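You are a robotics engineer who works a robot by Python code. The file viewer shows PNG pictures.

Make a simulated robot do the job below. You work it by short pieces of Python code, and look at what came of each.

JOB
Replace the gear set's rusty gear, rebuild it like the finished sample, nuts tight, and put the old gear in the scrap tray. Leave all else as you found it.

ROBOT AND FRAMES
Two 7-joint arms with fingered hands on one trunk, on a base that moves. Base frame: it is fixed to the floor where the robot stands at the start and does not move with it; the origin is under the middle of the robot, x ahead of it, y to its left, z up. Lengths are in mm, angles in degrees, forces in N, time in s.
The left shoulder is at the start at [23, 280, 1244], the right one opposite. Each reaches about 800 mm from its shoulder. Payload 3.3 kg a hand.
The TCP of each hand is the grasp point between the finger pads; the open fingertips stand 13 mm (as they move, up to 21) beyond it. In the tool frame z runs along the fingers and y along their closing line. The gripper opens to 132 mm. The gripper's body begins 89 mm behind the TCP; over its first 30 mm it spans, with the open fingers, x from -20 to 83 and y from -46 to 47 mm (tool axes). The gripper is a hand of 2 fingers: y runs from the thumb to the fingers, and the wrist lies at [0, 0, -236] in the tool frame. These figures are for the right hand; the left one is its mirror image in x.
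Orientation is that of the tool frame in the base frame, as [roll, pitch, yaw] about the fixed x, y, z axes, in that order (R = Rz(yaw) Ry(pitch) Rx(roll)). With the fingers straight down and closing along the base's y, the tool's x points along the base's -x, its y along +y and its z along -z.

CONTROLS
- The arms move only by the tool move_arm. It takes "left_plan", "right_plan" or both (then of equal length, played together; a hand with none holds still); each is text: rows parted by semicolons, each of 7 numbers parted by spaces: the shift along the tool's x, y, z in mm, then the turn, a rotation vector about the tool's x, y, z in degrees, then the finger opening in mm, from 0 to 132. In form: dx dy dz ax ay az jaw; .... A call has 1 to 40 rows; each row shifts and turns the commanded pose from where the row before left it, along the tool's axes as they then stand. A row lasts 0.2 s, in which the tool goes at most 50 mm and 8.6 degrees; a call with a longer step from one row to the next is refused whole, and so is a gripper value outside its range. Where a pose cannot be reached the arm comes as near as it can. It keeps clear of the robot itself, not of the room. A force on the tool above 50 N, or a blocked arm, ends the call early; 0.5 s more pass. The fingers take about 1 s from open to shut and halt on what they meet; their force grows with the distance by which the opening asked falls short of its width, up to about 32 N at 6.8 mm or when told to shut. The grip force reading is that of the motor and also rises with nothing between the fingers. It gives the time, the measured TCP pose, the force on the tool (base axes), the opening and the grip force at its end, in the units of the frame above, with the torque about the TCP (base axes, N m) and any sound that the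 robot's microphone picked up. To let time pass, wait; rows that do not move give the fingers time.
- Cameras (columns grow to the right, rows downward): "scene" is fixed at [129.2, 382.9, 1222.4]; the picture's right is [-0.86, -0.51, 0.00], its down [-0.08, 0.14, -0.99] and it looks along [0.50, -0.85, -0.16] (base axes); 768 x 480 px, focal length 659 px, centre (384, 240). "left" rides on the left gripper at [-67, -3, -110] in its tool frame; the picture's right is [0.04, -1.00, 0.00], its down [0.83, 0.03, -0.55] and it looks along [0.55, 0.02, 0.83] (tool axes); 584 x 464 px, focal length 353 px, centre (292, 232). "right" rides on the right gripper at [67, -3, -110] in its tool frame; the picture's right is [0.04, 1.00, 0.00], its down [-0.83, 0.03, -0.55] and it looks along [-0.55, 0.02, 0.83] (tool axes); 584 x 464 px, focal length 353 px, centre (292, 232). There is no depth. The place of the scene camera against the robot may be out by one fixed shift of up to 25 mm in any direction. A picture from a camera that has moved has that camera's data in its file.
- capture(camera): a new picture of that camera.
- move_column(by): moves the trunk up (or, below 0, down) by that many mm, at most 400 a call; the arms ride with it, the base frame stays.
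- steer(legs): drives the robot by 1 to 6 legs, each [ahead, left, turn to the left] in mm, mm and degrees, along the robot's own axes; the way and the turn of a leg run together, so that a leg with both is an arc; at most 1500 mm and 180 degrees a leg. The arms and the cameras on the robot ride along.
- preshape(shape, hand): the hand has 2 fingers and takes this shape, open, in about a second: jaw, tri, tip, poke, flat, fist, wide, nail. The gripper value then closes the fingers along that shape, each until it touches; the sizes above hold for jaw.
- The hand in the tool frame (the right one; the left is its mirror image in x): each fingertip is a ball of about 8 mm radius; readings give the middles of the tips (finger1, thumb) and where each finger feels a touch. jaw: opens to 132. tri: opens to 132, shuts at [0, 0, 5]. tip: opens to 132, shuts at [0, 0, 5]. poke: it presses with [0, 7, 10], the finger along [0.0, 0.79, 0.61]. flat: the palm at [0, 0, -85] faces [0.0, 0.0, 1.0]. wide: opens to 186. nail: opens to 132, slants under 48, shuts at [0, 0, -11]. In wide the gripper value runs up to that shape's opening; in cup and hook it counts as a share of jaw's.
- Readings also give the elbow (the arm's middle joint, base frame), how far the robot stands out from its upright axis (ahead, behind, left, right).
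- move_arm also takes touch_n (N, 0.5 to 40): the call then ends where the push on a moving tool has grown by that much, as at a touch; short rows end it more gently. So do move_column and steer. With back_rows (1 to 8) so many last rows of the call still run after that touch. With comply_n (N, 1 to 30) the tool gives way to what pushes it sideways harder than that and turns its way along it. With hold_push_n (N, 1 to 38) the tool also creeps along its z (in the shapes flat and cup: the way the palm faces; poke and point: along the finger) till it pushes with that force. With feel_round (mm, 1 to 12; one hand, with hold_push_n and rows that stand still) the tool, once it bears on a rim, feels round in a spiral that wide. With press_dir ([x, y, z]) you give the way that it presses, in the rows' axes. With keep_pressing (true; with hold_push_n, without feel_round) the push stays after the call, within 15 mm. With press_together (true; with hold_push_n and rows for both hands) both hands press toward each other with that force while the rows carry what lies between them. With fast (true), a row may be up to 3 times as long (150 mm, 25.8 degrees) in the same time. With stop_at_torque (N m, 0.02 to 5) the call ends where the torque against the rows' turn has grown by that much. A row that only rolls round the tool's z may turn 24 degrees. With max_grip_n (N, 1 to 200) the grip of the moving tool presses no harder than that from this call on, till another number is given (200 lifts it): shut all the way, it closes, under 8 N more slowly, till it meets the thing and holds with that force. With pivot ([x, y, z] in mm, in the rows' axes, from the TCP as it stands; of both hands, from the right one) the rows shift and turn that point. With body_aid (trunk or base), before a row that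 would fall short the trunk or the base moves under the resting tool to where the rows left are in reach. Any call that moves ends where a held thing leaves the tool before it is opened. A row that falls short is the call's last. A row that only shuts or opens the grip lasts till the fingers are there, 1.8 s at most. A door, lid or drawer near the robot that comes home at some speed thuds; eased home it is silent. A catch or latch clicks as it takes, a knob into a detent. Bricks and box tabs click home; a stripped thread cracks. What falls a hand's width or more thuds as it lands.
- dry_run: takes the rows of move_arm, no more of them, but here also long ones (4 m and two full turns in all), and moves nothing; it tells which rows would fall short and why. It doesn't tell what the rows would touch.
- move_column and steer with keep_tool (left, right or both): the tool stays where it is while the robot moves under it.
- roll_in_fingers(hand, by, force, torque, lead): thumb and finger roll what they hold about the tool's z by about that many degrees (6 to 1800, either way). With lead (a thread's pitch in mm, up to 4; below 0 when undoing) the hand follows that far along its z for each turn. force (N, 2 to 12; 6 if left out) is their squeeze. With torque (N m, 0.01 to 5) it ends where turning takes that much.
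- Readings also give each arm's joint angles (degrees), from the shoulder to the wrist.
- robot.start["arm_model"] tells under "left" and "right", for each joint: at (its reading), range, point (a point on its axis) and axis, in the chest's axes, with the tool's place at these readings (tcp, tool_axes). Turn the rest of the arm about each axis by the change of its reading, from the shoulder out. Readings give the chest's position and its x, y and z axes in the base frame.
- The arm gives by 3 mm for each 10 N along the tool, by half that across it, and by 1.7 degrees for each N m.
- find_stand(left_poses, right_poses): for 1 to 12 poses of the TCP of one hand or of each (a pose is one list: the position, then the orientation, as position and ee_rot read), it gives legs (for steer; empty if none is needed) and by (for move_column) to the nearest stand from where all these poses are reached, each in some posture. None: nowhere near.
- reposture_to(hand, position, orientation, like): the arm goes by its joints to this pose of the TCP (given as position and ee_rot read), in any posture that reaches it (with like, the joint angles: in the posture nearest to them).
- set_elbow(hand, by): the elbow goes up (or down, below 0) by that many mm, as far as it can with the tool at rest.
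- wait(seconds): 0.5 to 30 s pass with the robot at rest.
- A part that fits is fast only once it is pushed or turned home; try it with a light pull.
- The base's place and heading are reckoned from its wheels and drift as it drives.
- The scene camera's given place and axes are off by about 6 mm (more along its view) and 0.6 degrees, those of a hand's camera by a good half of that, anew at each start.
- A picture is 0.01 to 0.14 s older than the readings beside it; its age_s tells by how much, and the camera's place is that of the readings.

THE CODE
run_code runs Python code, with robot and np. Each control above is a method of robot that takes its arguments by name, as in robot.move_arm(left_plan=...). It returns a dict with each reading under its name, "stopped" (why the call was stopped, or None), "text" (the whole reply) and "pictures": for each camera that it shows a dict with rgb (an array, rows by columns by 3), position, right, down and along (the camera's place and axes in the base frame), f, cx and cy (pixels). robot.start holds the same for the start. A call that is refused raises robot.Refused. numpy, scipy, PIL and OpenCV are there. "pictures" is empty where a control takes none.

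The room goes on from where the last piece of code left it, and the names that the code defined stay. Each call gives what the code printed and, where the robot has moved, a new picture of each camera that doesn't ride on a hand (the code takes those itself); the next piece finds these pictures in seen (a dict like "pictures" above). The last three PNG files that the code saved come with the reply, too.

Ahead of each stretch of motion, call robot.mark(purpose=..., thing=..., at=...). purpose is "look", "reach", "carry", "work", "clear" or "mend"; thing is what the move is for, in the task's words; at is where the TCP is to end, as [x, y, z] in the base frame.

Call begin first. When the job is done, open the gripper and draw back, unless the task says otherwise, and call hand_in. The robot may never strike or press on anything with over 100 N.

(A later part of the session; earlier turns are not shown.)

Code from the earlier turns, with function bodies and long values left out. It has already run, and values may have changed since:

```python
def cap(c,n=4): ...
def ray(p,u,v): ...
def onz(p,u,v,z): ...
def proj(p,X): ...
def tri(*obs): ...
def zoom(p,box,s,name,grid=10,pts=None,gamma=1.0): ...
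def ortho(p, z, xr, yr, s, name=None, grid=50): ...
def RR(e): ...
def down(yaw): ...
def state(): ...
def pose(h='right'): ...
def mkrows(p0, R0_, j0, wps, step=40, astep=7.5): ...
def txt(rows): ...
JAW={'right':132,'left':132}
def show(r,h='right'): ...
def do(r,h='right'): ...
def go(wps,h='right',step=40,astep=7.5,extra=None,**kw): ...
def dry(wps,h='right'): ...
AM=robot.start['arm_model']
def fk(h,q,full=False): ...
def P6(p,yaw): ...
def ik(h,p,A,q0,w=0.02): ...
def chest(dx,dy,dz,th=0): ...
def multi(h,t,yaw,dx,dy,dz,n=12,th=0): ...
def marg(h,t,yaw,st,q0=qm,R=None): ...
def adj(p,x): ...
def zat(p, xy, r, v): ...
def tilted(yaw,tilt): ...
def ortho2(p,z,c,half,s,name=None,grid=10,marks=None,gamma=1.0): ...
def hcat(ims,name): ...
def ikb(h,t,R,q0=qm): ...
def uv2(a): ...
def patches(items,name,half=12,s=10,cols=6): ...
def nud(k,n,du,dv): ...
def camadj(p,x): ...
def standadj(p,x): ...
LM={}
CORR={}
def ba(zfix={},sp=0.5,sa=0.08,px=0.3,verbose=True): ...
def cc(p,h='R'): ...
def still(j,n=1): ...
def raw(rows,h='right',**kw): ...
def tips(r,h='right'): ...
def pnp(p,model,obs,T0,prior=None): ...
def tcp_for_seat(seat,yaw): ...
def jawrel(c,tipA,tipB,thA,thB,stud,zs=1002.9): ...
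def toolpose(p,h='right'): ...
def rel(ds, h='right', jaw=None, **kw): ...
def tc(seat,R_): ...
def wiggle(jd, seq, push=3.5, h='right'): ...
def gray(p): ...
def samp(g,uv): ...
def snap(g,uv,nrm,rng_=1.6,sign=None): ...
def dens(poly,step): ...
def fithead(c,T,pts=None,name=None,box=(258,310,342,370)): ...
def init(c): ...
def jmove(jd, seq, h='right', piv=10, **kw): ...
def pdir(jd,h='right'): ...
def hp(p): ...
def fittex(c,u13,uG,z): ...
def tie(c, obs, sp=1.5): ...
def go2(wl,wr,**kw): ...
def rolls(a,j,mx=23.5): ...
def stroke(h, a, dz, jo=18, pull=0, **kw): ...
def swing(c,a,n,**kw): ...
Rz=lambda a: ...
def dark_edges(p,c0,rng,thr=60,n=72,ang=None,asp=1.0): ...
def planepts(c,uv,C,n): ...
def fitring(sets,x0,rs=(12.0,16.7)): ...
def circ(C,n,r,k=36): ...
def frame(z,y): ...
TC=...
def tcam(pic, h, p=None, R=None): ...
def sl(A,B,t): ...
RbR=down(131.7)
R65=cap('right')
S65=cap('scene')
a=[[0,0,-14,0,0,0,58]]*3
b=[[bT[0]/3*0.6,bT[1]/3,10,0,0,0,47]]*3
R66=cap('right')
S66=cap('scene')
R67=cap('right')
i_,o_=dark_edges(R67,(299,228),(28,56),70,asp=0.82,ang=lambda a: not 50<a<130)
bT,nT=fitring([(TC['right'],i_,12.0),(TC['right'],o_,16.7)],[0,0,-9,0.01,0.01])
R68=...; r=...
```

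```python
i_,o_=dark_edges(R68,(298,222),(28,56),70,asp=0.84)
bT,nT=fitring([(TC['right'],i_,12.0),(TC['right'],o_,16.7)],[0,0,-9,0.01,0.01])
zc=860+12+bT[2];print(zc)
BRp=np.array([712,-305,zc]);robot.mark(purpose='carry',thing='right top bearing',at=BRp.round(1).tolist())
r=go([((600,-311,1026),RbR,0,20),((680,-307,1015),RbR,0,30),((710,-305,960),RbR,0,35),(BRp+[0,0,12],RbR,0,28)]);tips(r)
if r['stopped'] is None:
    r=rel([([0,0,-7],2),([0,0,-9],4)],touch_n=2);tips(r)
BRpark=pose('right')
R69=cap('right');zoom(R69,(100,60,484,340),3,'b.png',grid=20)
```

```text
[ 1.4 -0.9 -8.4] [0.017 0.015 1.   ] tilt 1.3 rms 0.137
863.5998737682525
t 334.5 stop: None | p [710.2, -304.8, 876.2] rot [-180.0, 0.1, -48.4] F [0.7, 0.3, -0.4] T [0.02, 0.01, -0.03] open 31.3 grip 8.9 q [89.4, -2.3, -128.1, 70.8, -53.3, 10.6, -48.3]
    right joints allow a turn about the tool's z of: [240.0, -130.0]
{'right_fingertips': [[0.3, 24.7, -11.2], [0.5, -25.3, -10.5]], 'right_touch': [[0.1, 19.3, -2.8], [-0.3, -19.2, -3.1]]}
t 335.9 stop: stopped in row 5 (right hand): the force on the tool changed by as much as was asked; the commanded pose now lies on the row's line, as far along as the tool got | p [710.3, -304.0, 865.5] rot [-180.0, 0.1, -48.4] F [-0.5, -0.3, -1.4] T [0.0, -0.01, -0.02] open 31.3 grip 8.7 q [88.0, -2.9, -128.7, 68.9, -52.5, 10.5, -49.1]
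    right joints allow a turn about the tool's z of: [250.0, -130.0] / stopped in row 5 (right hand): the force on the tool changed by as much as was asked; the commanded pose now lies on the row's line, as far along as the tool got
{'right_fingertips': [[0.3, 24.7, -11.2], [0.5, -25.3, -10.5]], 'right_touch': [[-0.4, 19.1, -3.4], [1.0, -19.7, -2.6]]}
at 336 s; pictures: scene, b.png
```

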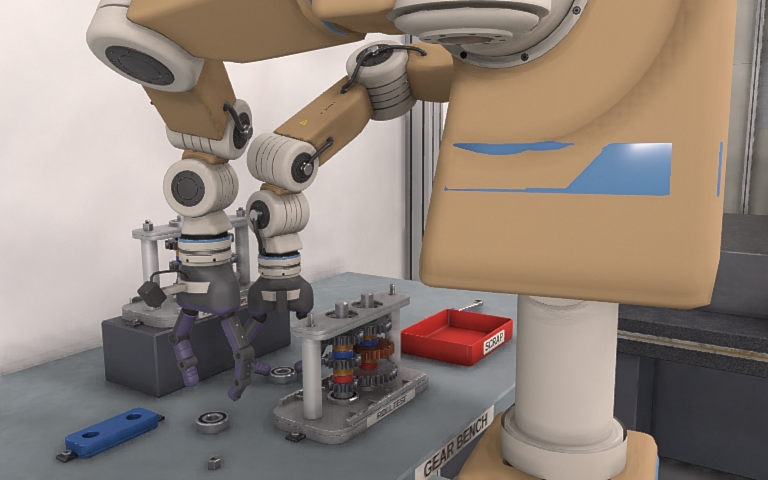

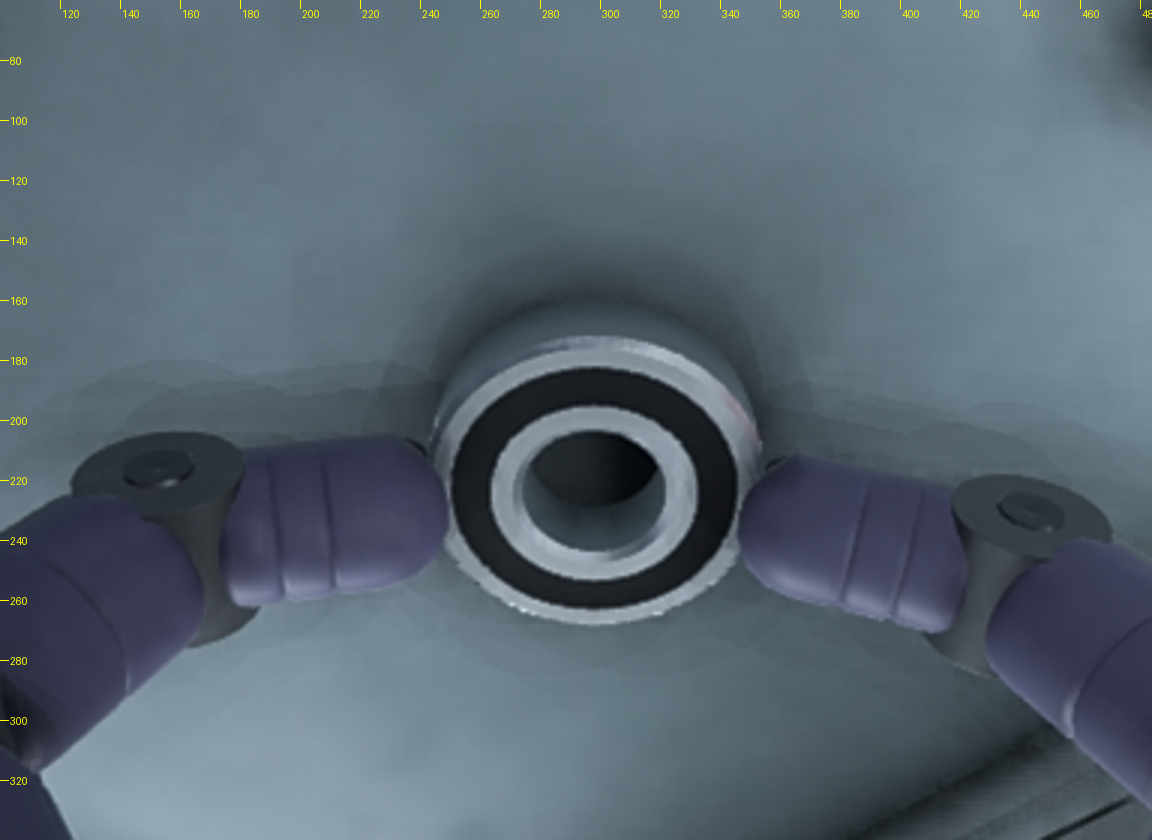

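```python
PC=np.array([573.5,-284.4,984.2])
def grips(C,psi,tl=10,tr=-26,d=58):
    u=np.array([np.cos(np.radians(psi)),np.sin(np.radians(psi)),0])
    Rl=tilted(psi,tl);Rr=tilted(psi,tr)
    return (C+d*u-Rl.apply([0,0,5]),Rl),(C-d*u-Rr.apply([0,0,5]),Rr)
CS=np.array([766.5,-59.6,880])
for tr in (-22,-28):
  for nm,C,psi in [('set',PC,86.7),('up',PC+[0,0,40],86.7),('mid',np.array([680,-160,1020.]),74),('over',CS+[0,0,60],62),('stand',CS,62),('stand',CS,70),('stand',CS,50)]:
    (a,A),(b,B)=grips(C,psi,tr=tr)
    l=ikb('left',a,A);r_=ikb('right',b,B)
    print(tr,nm,psi,l[0].round(),round(l[1],1),round(l[2]),'|',r_[0].round(),round(r_[1],1),round(r_[2]))
Sx=cap('scene');L70=cap('left');R70=cap('right')
ortho2(dict(CORR['S0'],rgb=Sx['rgb']),875.4,(766,-60),(60,90),5,'a.png',grid=20)
zoom(R70,(0,0,584,464),1.6,'b.png',grid=50)
zoom(L70,(0,0,584,464),1.6,'c.png',grid=50)
cS=CORR['S0']
for uv in [(102,322),(158,334),(289,292)]: print(onz(cS,*uv,950))
for uv in [(106,381),(158,396),(290,345)]: print(onz(cS,*uv,860))
```

```text
-22 set 86.7 [ 101.   -5. -109.  101.  -59.    5.    7.] 0.0 18 | [  91.   39. -105.  136.  -57.  -15.   11.] 0.0 8
-22 up 86.7 [ 108.   -5. -107.  104.  -58.   11.   11.] 0.0 18 | [ 101.   39. -106.  139.  -57.   -8.   17.] 0.0 5
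-22 mid 74 [ 106.    8. -116.   80.  -60.   25.  -36.] 0.0 24 | [  99.   13. -105.  105.  -56.   -4.   25.] 0.0 28
-22 over 62 [  88.   -6. -147.   26.  -48.   56.  -71.] 9.8 0 | [ 79. -14. -94.  49. -59.  -9.   3.] 0.0 9
-22 stand 62 [  80.   -6. -147.   22.  -42.   52.  -69.] 19.6 0 | [ 69. -18. -89.  34. -54. -14. -13.] 0.1 5
-22 stand 70 [  80.   -5. -147.   21.  -42.   52.  -61.] 9.5 0 | [  74.  -20. -109.   30.  -48.    7.   -8.] 0.1 3
-22 stand 50 [  81.   -7. -147.   22.  -44.   51.  -80.] 33.7 0 | [ 68. -18. -90.  40. -54. -22.   4.] 0.1 5
-28 set 86.7 [ 101.   -5. -109.  101.  -59.    5.    7.] 0.0 18 | [ 83.  47. -99. 137. -55. -16.   1.] 0.0 7
-28 up 86.7 [ 108.   -5. -107.  104.  -58.   11.   11.] 0.0 18 | [  94.   47. -101.  141.  -55.  -10.    9.] 0.0 3
-28 mid 74 [ 106.    8. -116.   80.  -60.   25.  -36.] 0.0 24 | [  94.   19. -101.  110.  -54.  -10.   21.] 0.0 30
-28 over 62 [  88.   -6. -147.   26.  -48.   56.  -71.] 9.8 0 | [ 74.  -6. -89.  61. -55. -18.   2.] 0.0 17
-28 stand 62 [  80.   -6. -147.   22.  -42.   52.  -69.] 19.6 0 | [ 64.  -8. -84.  50. -49. -22. -14.] 0.1 15
-28 stand 70 [  80.   -5. -147.   21.  -42.   52.  -61.] 9.5 0 | [ 66.  -9. -85.  43. -50. -13. -24.] 0.0 14
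-28 stand 50 [  81.   -7. -147.   22.  -44.   51.  -80.] 33.7 0 | [ 61. -10. -82.  54. -49. -34.  -2.] 0.1 13
[ 917.297 -164.736  950.   ]
[ 806.593 -166.67   950.   ]
[ 798.86  -432.189  950.   ]
[ 924.736 -169.537  860.   ]
[ 817.893 -170.079  860.   ]
[ 796.617 -428.645  860.   ]
at 336 s; pictures: a.png, b.png, c.png
```

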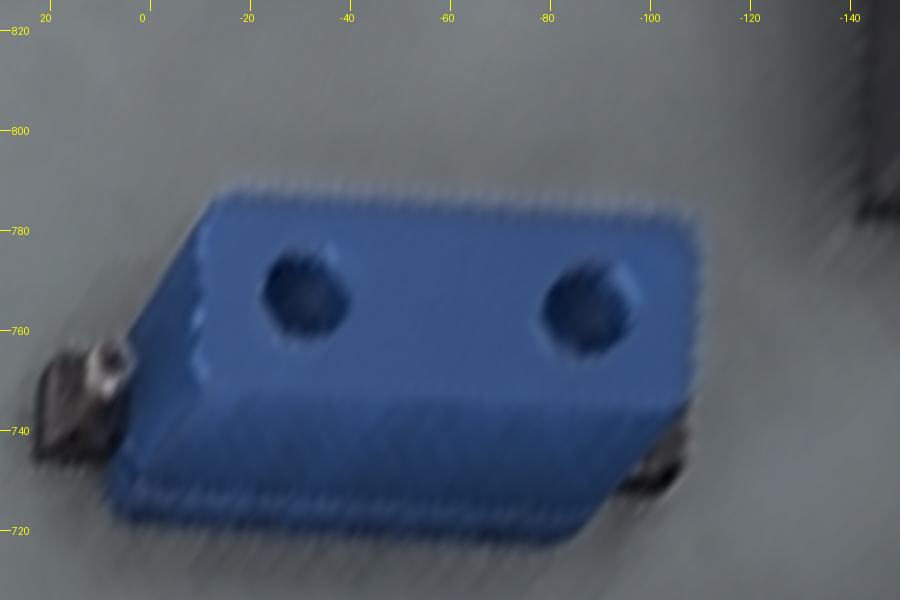

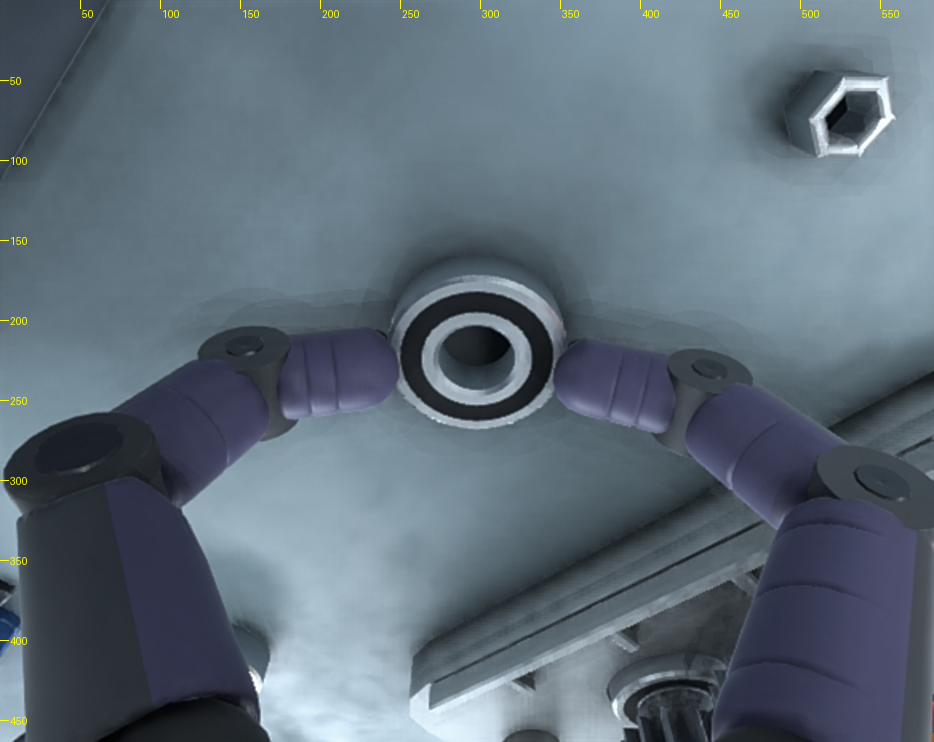

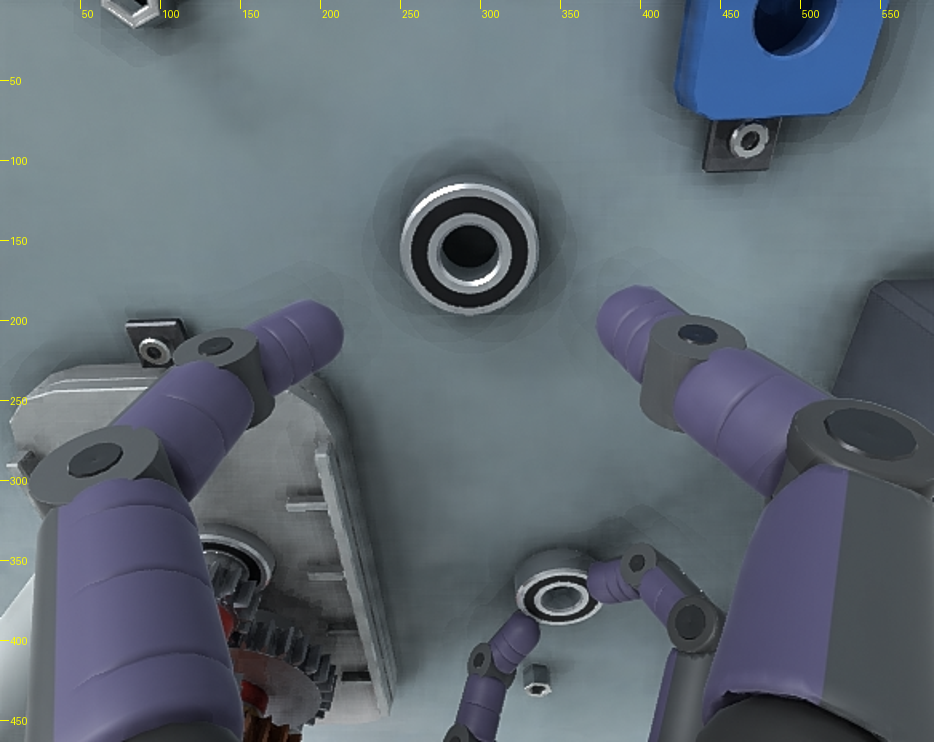

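```python
CS=np.array([762,-58,880])
for tl in (-6,0,4):
  for nm,C,psi in [('set',PC,86.7),('up',PC+[0,0,40],86.7),('stand',CS,72),('stand',CS,78)]:
    (a,A),(b,B)=grips(C,psi,tl=tl,tr=-28,d=56)
    l=ikb('left',a,A);r_=ikb('right',b,B)
    print(tl,nm,psi,l[0].round(),round(l[1],1),round(l[2]),'|',r_[0].round(),round(r_[1],1),round(r_[2]))
print(AM['left']['range'])
```

```text
-6 set 86.7 [ 102.  -23. -109.   84.  -73.   14.    6.] 0.1 0 | [ 83.  46. -99. 136. -55. -17.   1.] 0.0 8
-6 up 86.7 [ 114.  -23. -111.   88.  -66.   24.   11.] 0.1 0 | [  94.   46. -101.  141.  -55.  -10.   10.] 0.0 3
-6 stand 72 [  83.  -12. -147.   29.  -52.   36.  -56.] 0.2 0 | [ 66. -10. -84.  41. -50. -12. -27.] 0.0 13
-6 stand 78 [  83.  -11. -144.   29.  -55.   34.  -53.] 0.2 3 | [ 71. -14. -98.  34. -47.   4. -25.] 0.1 9
0 set 86.7 [ 105.  -17. -112.   92.  -64.   13.   10.] 0.0 6 | [ 83.  46. -99. 136. -55. -17.   1.] 0.0 8
0 up 86.7 [ 113.  -16. -110.   95.  -62.   19.   12.] 0.0 7 | [  94.   46. -101.  141.  -55.  -10.   10.] 0.0 3
0 stand 72 [  83.   -9. -147.   28.  -48.   41.  -57.] 0.2 0 | [ 66. -10. -84.  41. -50. -12. -27.] 0.0 13
0 stand 78 [  83.   -7. -141.   30.  -53.   36.  -55.] 0.1 6 | [ 71. -14. -98.  34. -47.   4. -25.] 0.1 9
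4 set 86.7 [ 103.  -13. -111.   96.  -62.   10.    9.] 0.0 10 | [ 83.  46. -99. 136. -55. -17.   1.] 0.0 8
4 up 86.7 [ 111.  -12. -109.   98.  -60.   16.   12.] 0.0 11 | [  94.   46. -101.  141.  -55.  -10.   10.] 0.0 3
4 stand 72 [  81.   -8. -147.   24.  -47.   46.  -59.] 0.7 0 | [ 66. -10. -84.  41. -50. -12. -27.] 0.0 13
4 stand 78 [  83.   -5. -140.   30.  -50.   40.  -56.] 0.1 7 | [ 71. -14. -98.  34. -47.   4. -25.] 0.1 9
[[-66.0, 170.0], [-23.0, 147.0], [-147.0, 147.0], [2.0, 144.0], [-84.0, 84.0], [-115.0, 115.0], [-172.0, 172.0]]
at 336 s; pictures: none, as the robot has not moved
```

```python
TL,TR,DD=2,-28,56
(gl,Gl),(gr,Gr)=grips(PC,86.7,TL,TR,DD)
robot.mark(purpose='clear',thing='right top bearing',at=[710,-304,900])
r=raw(still(46,2)+[[0,0,-12,0,0,0,46]]*2,'right')
robot.mark(purpose='reach',thing='top plate',at=gr.round(1).tolist())
pl=gl-32*Gl.apply([0,0,1]);pr=gr-38*Gr.apply([0,0,1])
wl=[((680,-150,990),down(86.7),64,30),((640,-185,1030),down(86.7),68,25),(pl+[0,0,6],Gl,70,22),(pl,Gl,70)]
wr=[((700,-325,990),sl(RbR,Gr,.4),46,35),((650,-350,1035),sl(RbR,Gr,.7),60,30),(pr,Gr,76,25)]
r=go2(wl,wr)
r=robot.preshape(shape='jaw',hand='right');do(r);JAW['right']=132
L71=cap('left');R71=cap('right')
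zoom(R71,(0,0,584,464),1.8,'a.png',grid=50,pts=proj(tcam(R71,'right'),[LM[k] for k in('shL','shR','studL','studR')]))
zoom(L71,(0,0,584,464),1.8,'b.png',grid=50,pts=proj(tcam(L71,'left'),[LM[k] for k in('shL','shR','studL','studR')]))
```

```text
t 337.8 stop: None | p [710.5, -304.7, 890.1] rot [-179.9, 0.1, -48.4] F [0.1, -0.8, 0.1] T [0.02, 0.01, -0.01] open 47.4 grip 0.0 q [91.5, -1.3, -126.7, 73.4, -54.6, 10.7, -47.5]
    right joints allow a turn about the tool's z of: [240.0, -130.0]
t 341.0 stop: None | p [576.6, -226.7, 1022.7] rot [180.0, -2.0, -93.3] F [0.6, 0.2, -0.9] T [0.01, -0.01, 0.01] open 68.7 grip 0.1 q [104.4, -11.5, -102.3, 96.1, -71.4, 11.7, 8.8]
    left joints allow a turn about the tool's z of: [130.0, -160.0] / right joints allow a turn about the tool's z of: [160.0, -180.0]
t 341.0 stop: None | p [571.7, -358.3, 1023.0] rot [179.9, 27.8, -93.4] F [-0.6, -0.3, -0.1] T [-0.02, 0.02, -0.03] open 75.2 grip 0.1 q [98.1, 48.6, -107.0, 141.4, -51.4, -10.0, 7.2]
    left joints allow a turn about the tool's z of: [130.0, -160.0] / right joints allow a turn about the tool's z of: [160.0, -180.0]
t 341.9 stop: None | p [571.7, -358.3, 1023.0] rot [179.9, 27.8, -93.4] F [0.3, 0.6, 0.3] T [0.01, -0.03, -0.01] open 131.6 grip 0.0 q [98.1, 48.6, -107.0, 141.4, -51.4, -10.0, 7.2]
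at 342 s; pictures: scene, a.png, b.png
```

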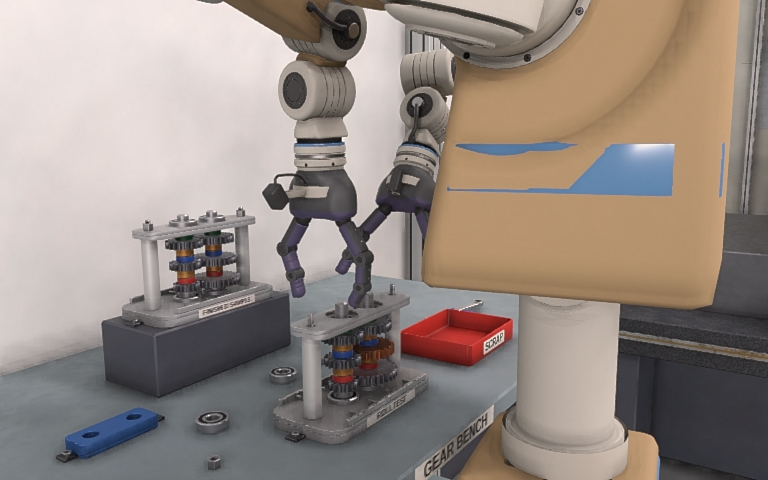

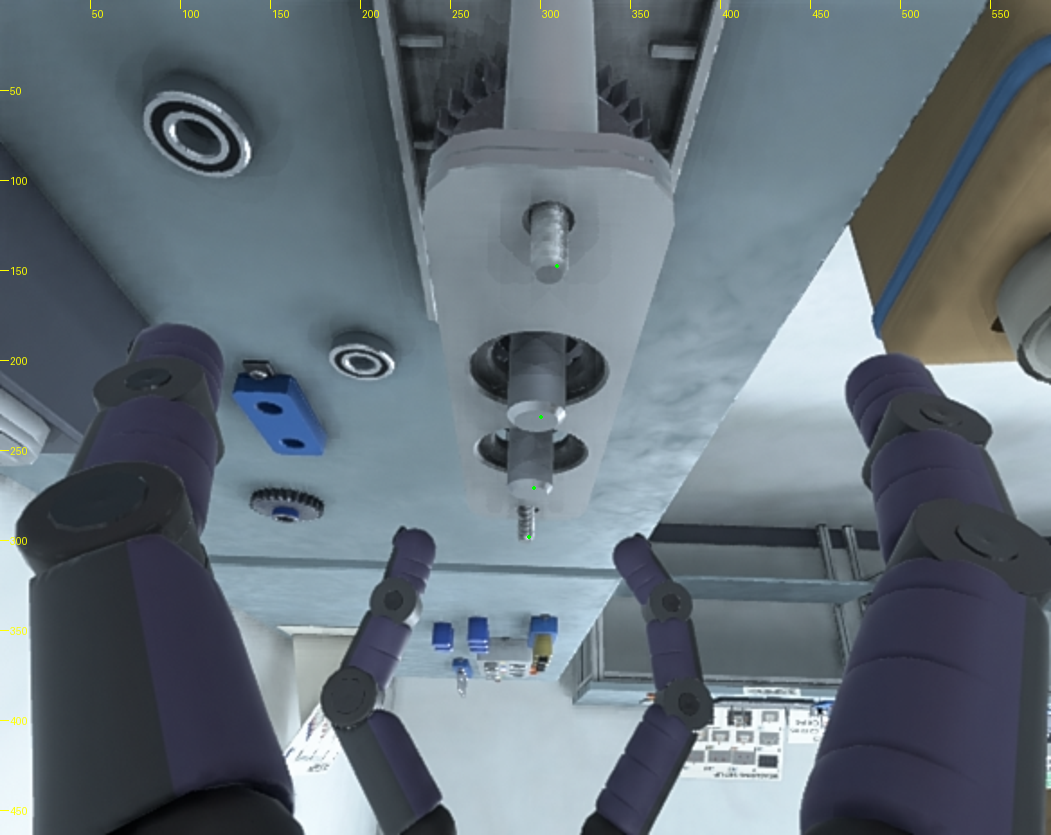

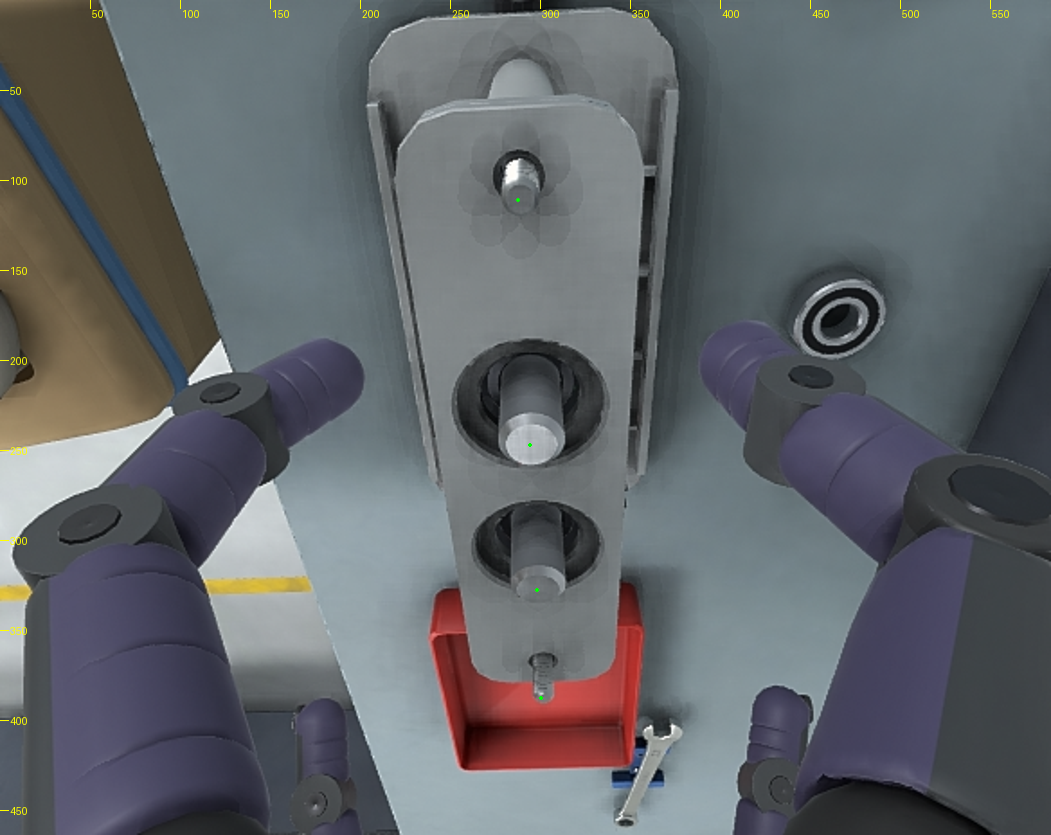

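```python
cr=tcam(R71,'right');cr2=tie(cr,{'studR':(305,151),'shR':(298,230.5),'shL':(294.3,271)});dR=cr2['position']-cr['position']
cl=tcam(L71,'left');cl2=tie(cl,{'studL':(288.3,110.5),'shL':(295.3,247),'shR':(299,327.5),'studR':(301.5,388)});dL=cl2['position']-cl['position']
offL=Gl.apply([-1,-1.2,0]);offR=Gr.apply([0.3,-0.5,0])
tl_=gl-dL-offL;tr_=gr-dR-offR;print(tl_,tr_)
wl=[(tl_-10*Gl.apply([0,0,1]),Gl,66,12),(tl_,Gl,64,6)]
wr=[(tr_-14*Gr.apply([0,0,1]),Gr,72,12),(tr_,Gr,64,7)]
r=go2(wl,wr)
L72=cap('left');R72=cap('right');S72=cap('scene')
zoom(R72,(100,60,484,340),2.5,'a.png',grid=20,pts=proj(tcam(R72,'right'),[LM[k] for k in('shL','shR','studL','studR')]))
zoom(L72,(100,60,484,340),2.5,'b.png',grid=20,pts=proj(tcam(L72,'left'),[LM[k] for k in('shL','shR','studL','studR')]))
zoom(S72,(280,240,440,380),6,'c.png',grid=20)
```

```text
tie [-1.63 -3.62  1.99] res [ 0.2 -0.4 -0.2  0.9 -0.  -0.5]
tie [-0.31 -0.21 -0.31] res [ 0.3 -0.1 -0.   0.1 -0.2  0.2 -0.2 -0.2]
[ 575.789 -229.033  989.54 ] [ 571.285 -338.736  986.764]
t 343.4 stop: None | p [576.3, -228.8, 989.3] rot [-179.9, -2.5, -93.3] F [0.2, 0.2, 0.7] T [-0.03, -0.03, 0.04] open 63.5 grip 0.1 q [99.9, -12.7, -106.0, 94.6, -68.9, 7.2, 8.0]
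    left joints allow a turn about the tool's z of: [100.0, -170.0] / right joints allow a turn about the tool's z of: [170.0, -170.0]
t 343.4 stop: None | p [568.6, -339.2, 986.9] rot [179.9, 27.7, -93.3] F [-0.7, 0.0, 0.4] T [0.0, -0.01, 0.0] open 72.9 grip 0.2 q [91.4, 42.8, -110.0, 136.6, -47.5, -17.2, 3.9]
    left joints allow a turn about the tool's z of: [100.0, -170.0] / right joints allow a turn about the tool's z of: [170.0, -170.0]
at 344 s; pictures: scene, a.png, b.png, c.png
```

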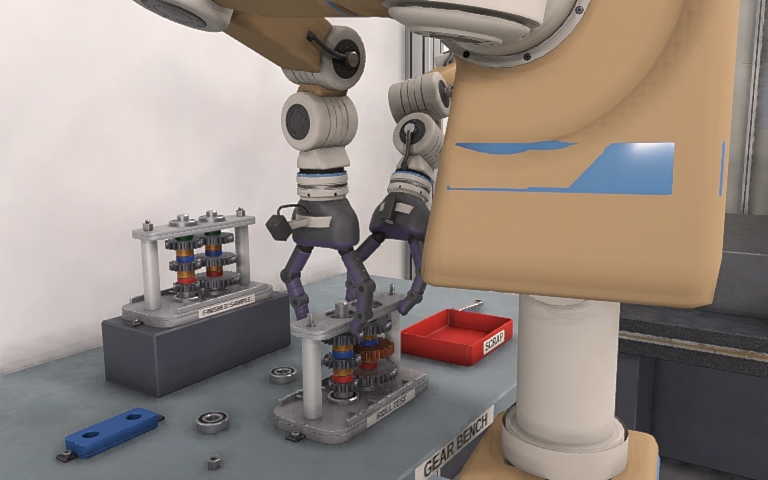

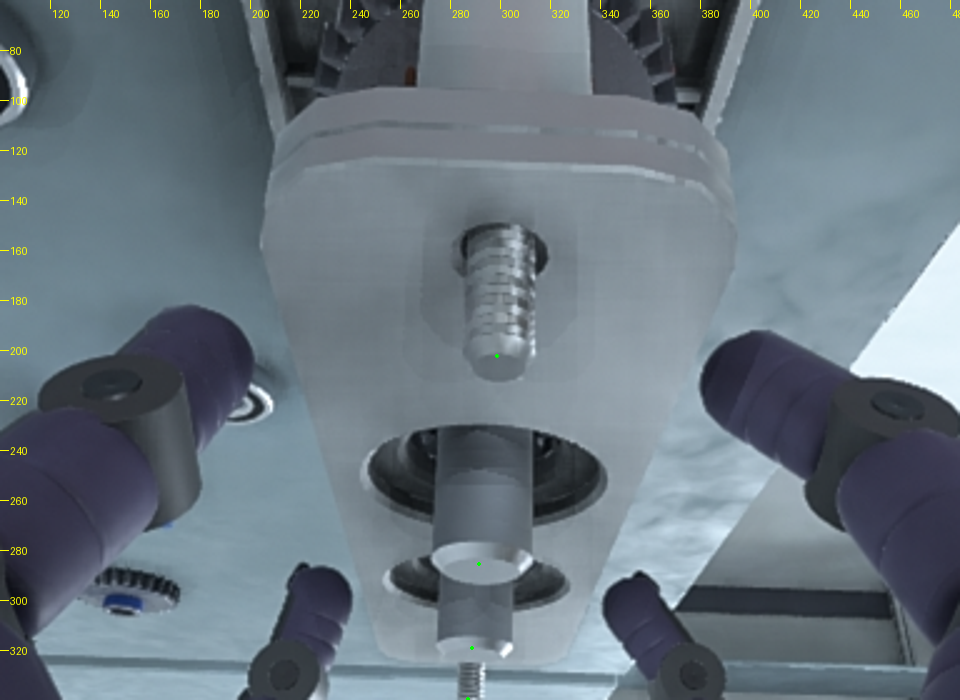

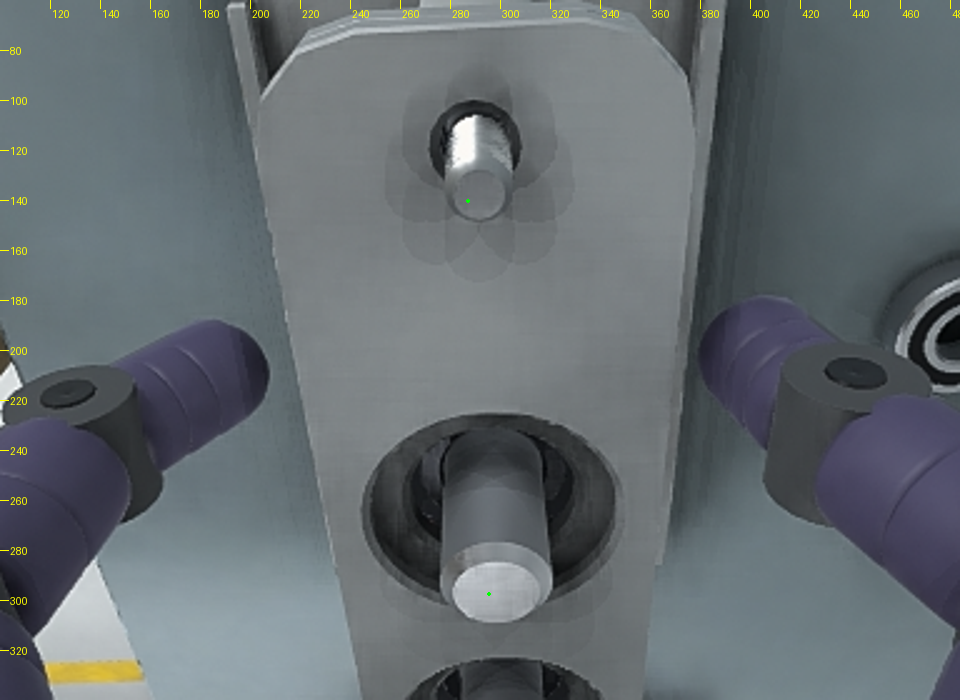

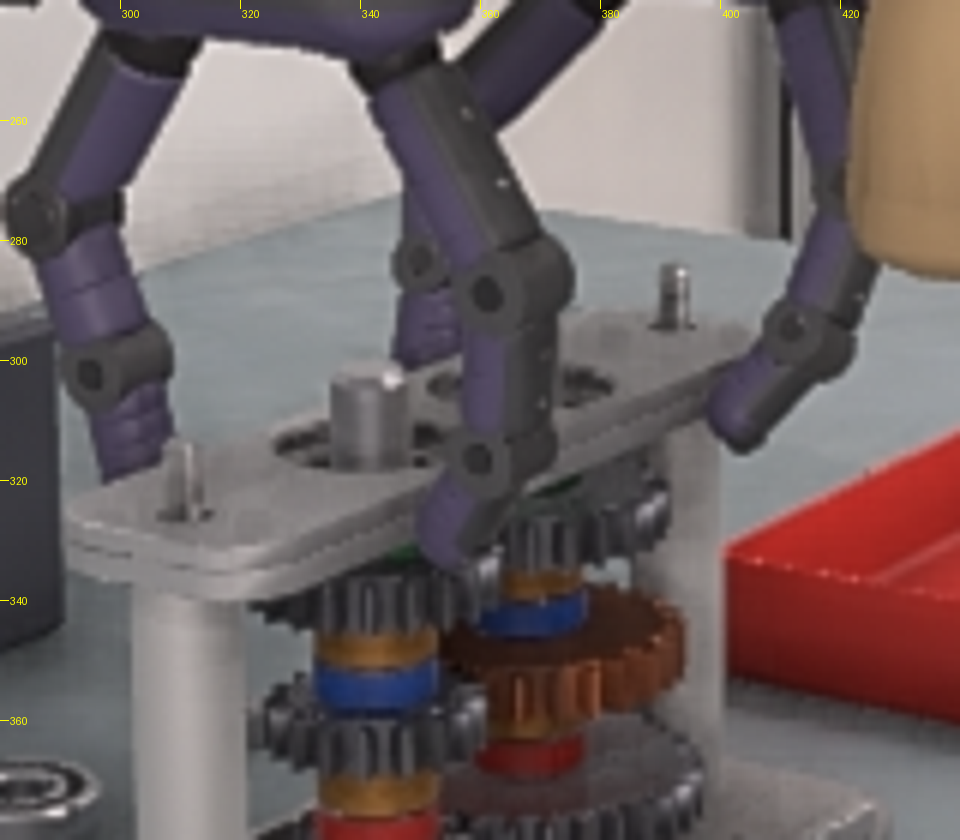

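```python
def both(dl,dr=None,jl=None,jr=None,**kw):
    # dl,dr: lists of (base shift, rows)
    dr=dl if dr is None else dr;out=[]
    for h,ds,j in (('left',dl,jl),('right',dr,jr)):
        p,R=pose(h);rows=[];j=JAW[h] if j is None else j
        for d,n in ds: rows+=[list(R.inv().apply(np.array(d,float)/n))+[0,0,0,j]]*n
        out.append(rows);JAW[h]=j
    r=robot.move_arm(left_plan=txt(out[0]),right_plan=txt(out[1]),**kw);do(r,'left');show(r,'right');tips(r,'left');tips(r,'right');return r
r=both([([0,0,0],3)],jl=0,jr=0,max_grip_n=200)
PLg=(pose('left'),pose('right'));L73=cap('left');R73=cap('right')
robot.mark(purpose='carry',thing='top plate',at=[772,-5,885])
if 45<r['left_opening']<52 and 45<r['right_opening']<52:
    r=both([([0,0,8],3)],touch_n=7)
L74=cap('left');R74=cap('right');S74=cap('scene')
zoom(R74,(100,60,484,340),2.5,'a.png',grid=20)
zoom(L74,(100,60,484,340),2.5,'b.png',grid=20)
zoom(S74,(280,240,440,380),6,'c.png',grid=20)
```

```text
t 345.6 stop: None | p [576.6, -229.0, 989.0] rot [-179.8, -2.3, -93.4] F [1.7, -0.3, 0.5] T [0.01, -0.02, -0.02] open 48.0 grip 32.0 q [99.9, -12.7, -106.0, 94.6, -68.9, 7.2, 7.9]
    left joints allow a turn about the tool's z of: [100.0, -170.0] / right joints allow a turn about the tool's z of: [170.0, -170.0]
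t 345.6 stop: None | p [568.7, -339.1, 986.7] rot [179.9, 27.8, -93.2] F [0.5, 0.8, 0.9] T [-0.03, 0.02, 0.07] open 47.4 grip 32.3 q [91.3, 42.7, -110.0, 136.7, -47.5, -17.3, 3.8]
    left joints allow a turn about the tool's z of: [100.0, -170.0] / right joints allow a turn about the tool's z of: [170.0, -170.0]
{'left_fingertips': [[0.3, 32.7, 5.2], [-0.1, -30.6, 3.6]], 'left_touch': [[0.1, 27.0, 5.1], [-0.1, -26.6, 3.6]]}
{'right_fingertips': [[-0.1, 31.1, 5.3], [0.1, -32.2, 3.9]], 'right_touch': [[-0.1, 27.5, 4.8], [0.5, -26.4, 3.9]]}
t 346.6 stop: None | p [576.1, -230.0, 995.3] rot [-179.9, -2.4, -93.4] F [3.1, -1.6, -1.5] T [0.0, 0.0, 0.0] open 48.0 grip 31.9 q [100.7, -12.5, -105.2, 95.1, -69.4, 7.8, 8.3]
    left joints allow a turn about the tool's z of: [100.0, -170.0] / right joints allow a turn about the tool's z of: [160.0, -170.0]
t 346.6 stop: None | p [569.5, -340.5, 994.2] rot [179.9, 27.6, -93.2] F [0.4, 2.4, -1.3] T [0.01, 0.04, 0.11] open 47.4 grip 32.1 q [92.7, 42.9, -109.4, 137.6, -48.3, -16.3, 5.4]
    left joints allow a turn about the tool's z of: [100.0, -170.0] / right joints allow a turn about the tool's z of: [160.0, -170.0]
{'left_fingertips': [[0.3, 32.7, 5.2], [-0.2, -31.8, 4.4]], 'left_touch': [[0.8, 26.6, 4.9], [-0.4, -27.6, 3.7]]}
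{'right_fingertips': [[-0.1, 31.1, 5.3], [0.1, -32.2, 3.9]], 'right_touch': [[0.3, 26.7, 5.8], [1.0, -26.9, 3.8]]}
at 347 s; pictures: scene, a.png, b.png, c.png
```

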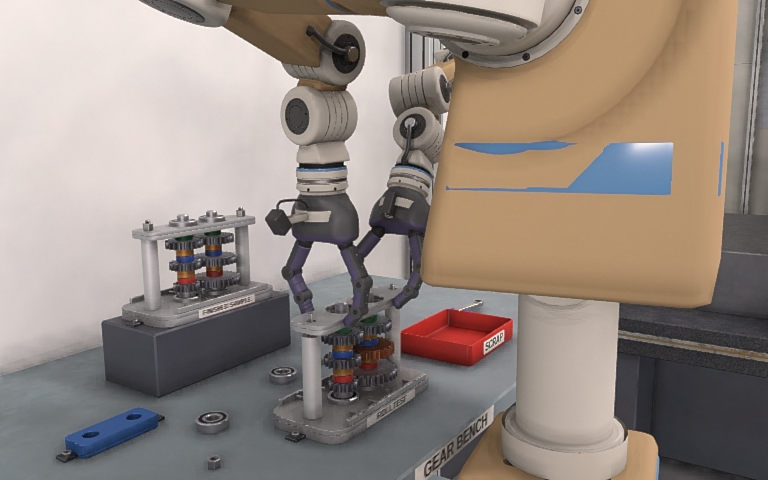

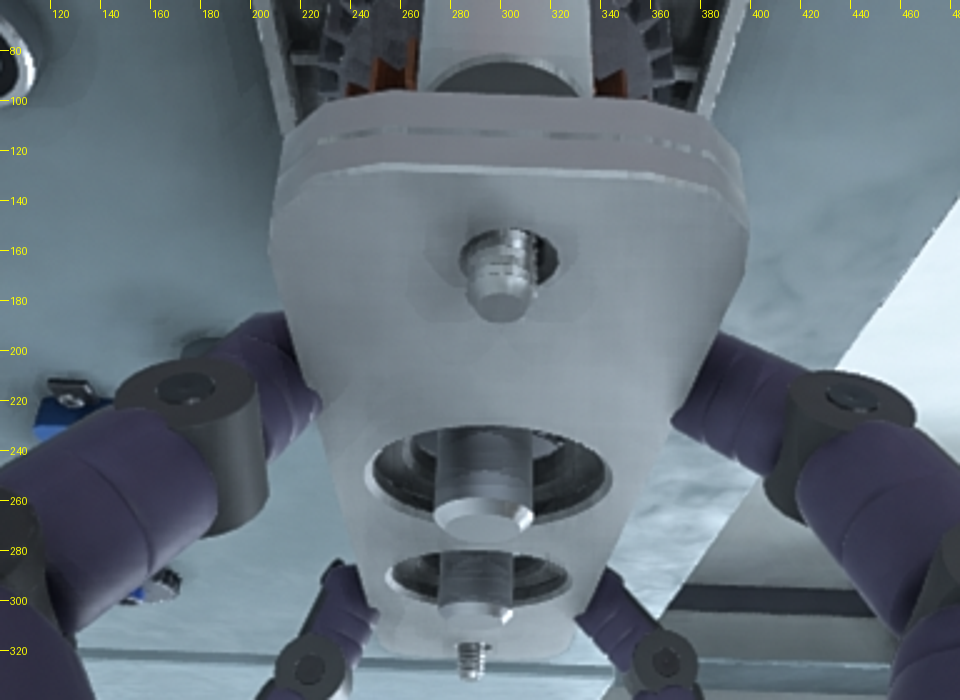

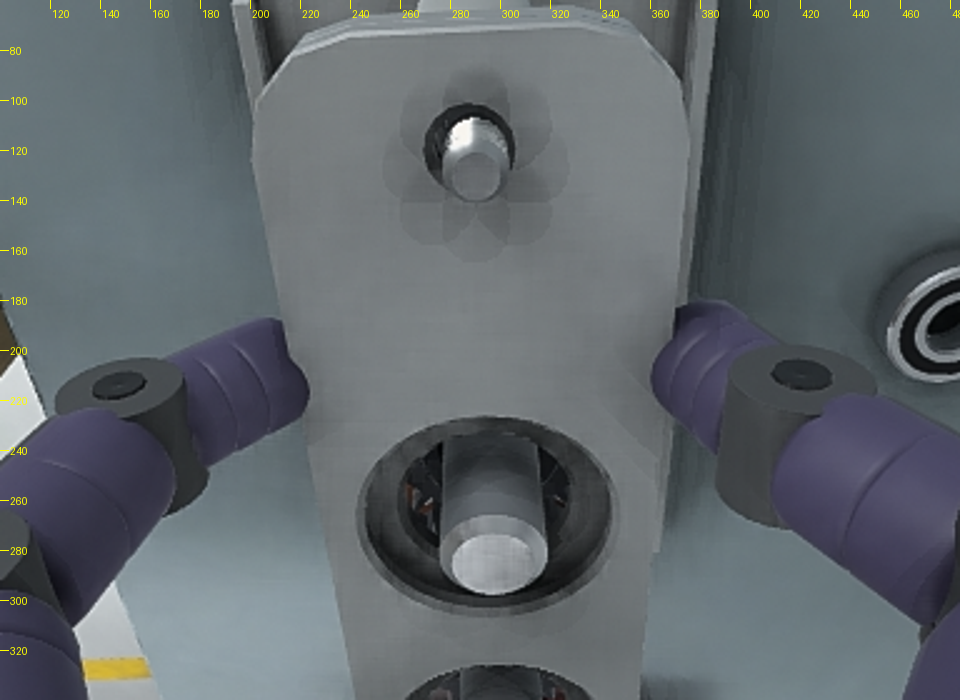

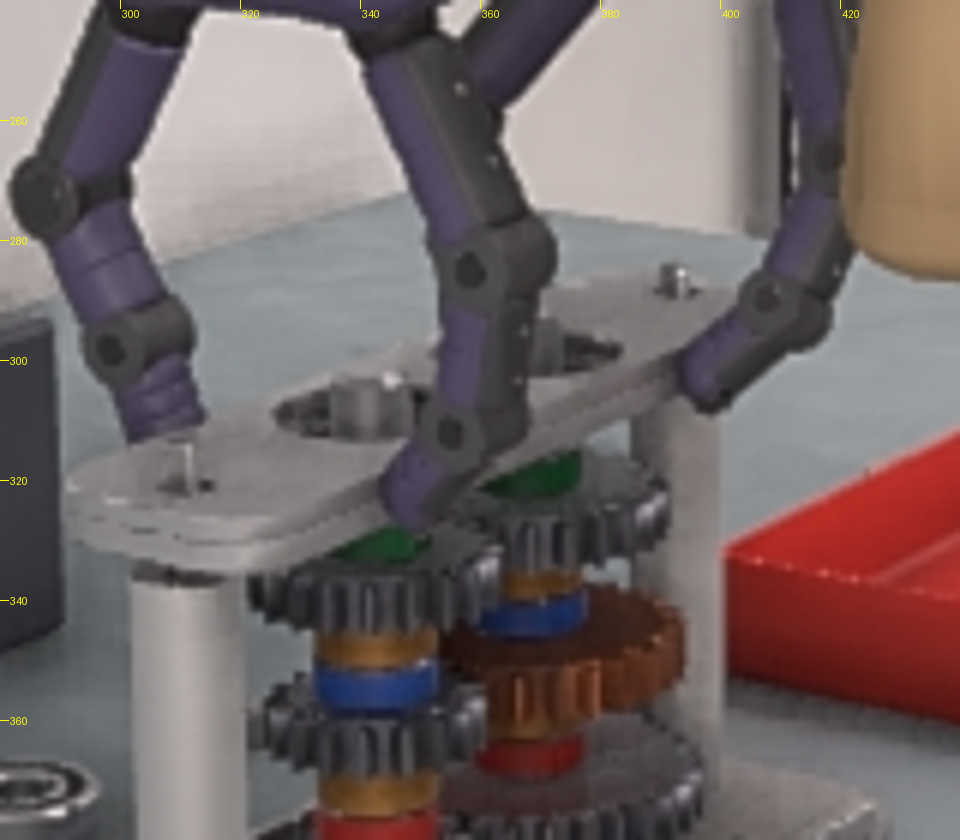

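```python
r=both([([0.7,0,6],2),([0,0,27],5)],touch_n=8)
PLu=(pose('left'),pose('right'))
L75=cap('left');R75=cap('right');S75=cap('scene')
zoom(R75,(100,0,484,340),2.5,'a.png',grid=20)
zoom(L75,(100,0,484,340),2.5,'b.png',grid=20)
zoom(S75,(280,220,440,380),6,'c.png',grid=20)
```

```text
t 348.6 stop: None | p [576.0, -229.6, 1029.4] rot [-179.8, -2.4, -93.4] F [1.2, -3.0, -1.6] T [-0.02, 0.02, 0.03] open 48.0 grip 31.8 q [104.8, -11.5, -101.1, 96.4, -72.1, 11.9, 9.1]
    left joints allow a turn about the tool's z of: [130.0, -160.0] / right joints allow a turn about the tool's z of: [160.0, -180.0]
t 348.6 stop: None | p [568.9, -339.9, 1026.6] rot [179.9, 27.8, -93.1] F [-1.6, 2.8, -1.5] T [0.01, -0.01, 0.1] open 47.4 grip 31.6 q [98.6, 43.4, -106.4, 140.5, -51.3, -11.0, 11.4]
    left joints allow a turn about the tool's z of: [130.0, -160.0] / right joints allow a turn about the tool's z of: [160.0, -180.0]
{'left_fingertips': [[0.3, 32.7, 5.2], [-0.4, -30.7, 3.8]], 'left_touch': [[-0.5, 28.3, 5.2], [-0.3, -26.2, 3.7]]}
{'right_fingertips': [[-0.1, 31.1, 5.3], [0.1, -32.2, 3.9]], 'right_touch': [[0.0, 26.4, 5.0], [0.5, -27.5, 4.2]]}
at 349 s; pictures: scene, a.png, b.png, c.png
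```

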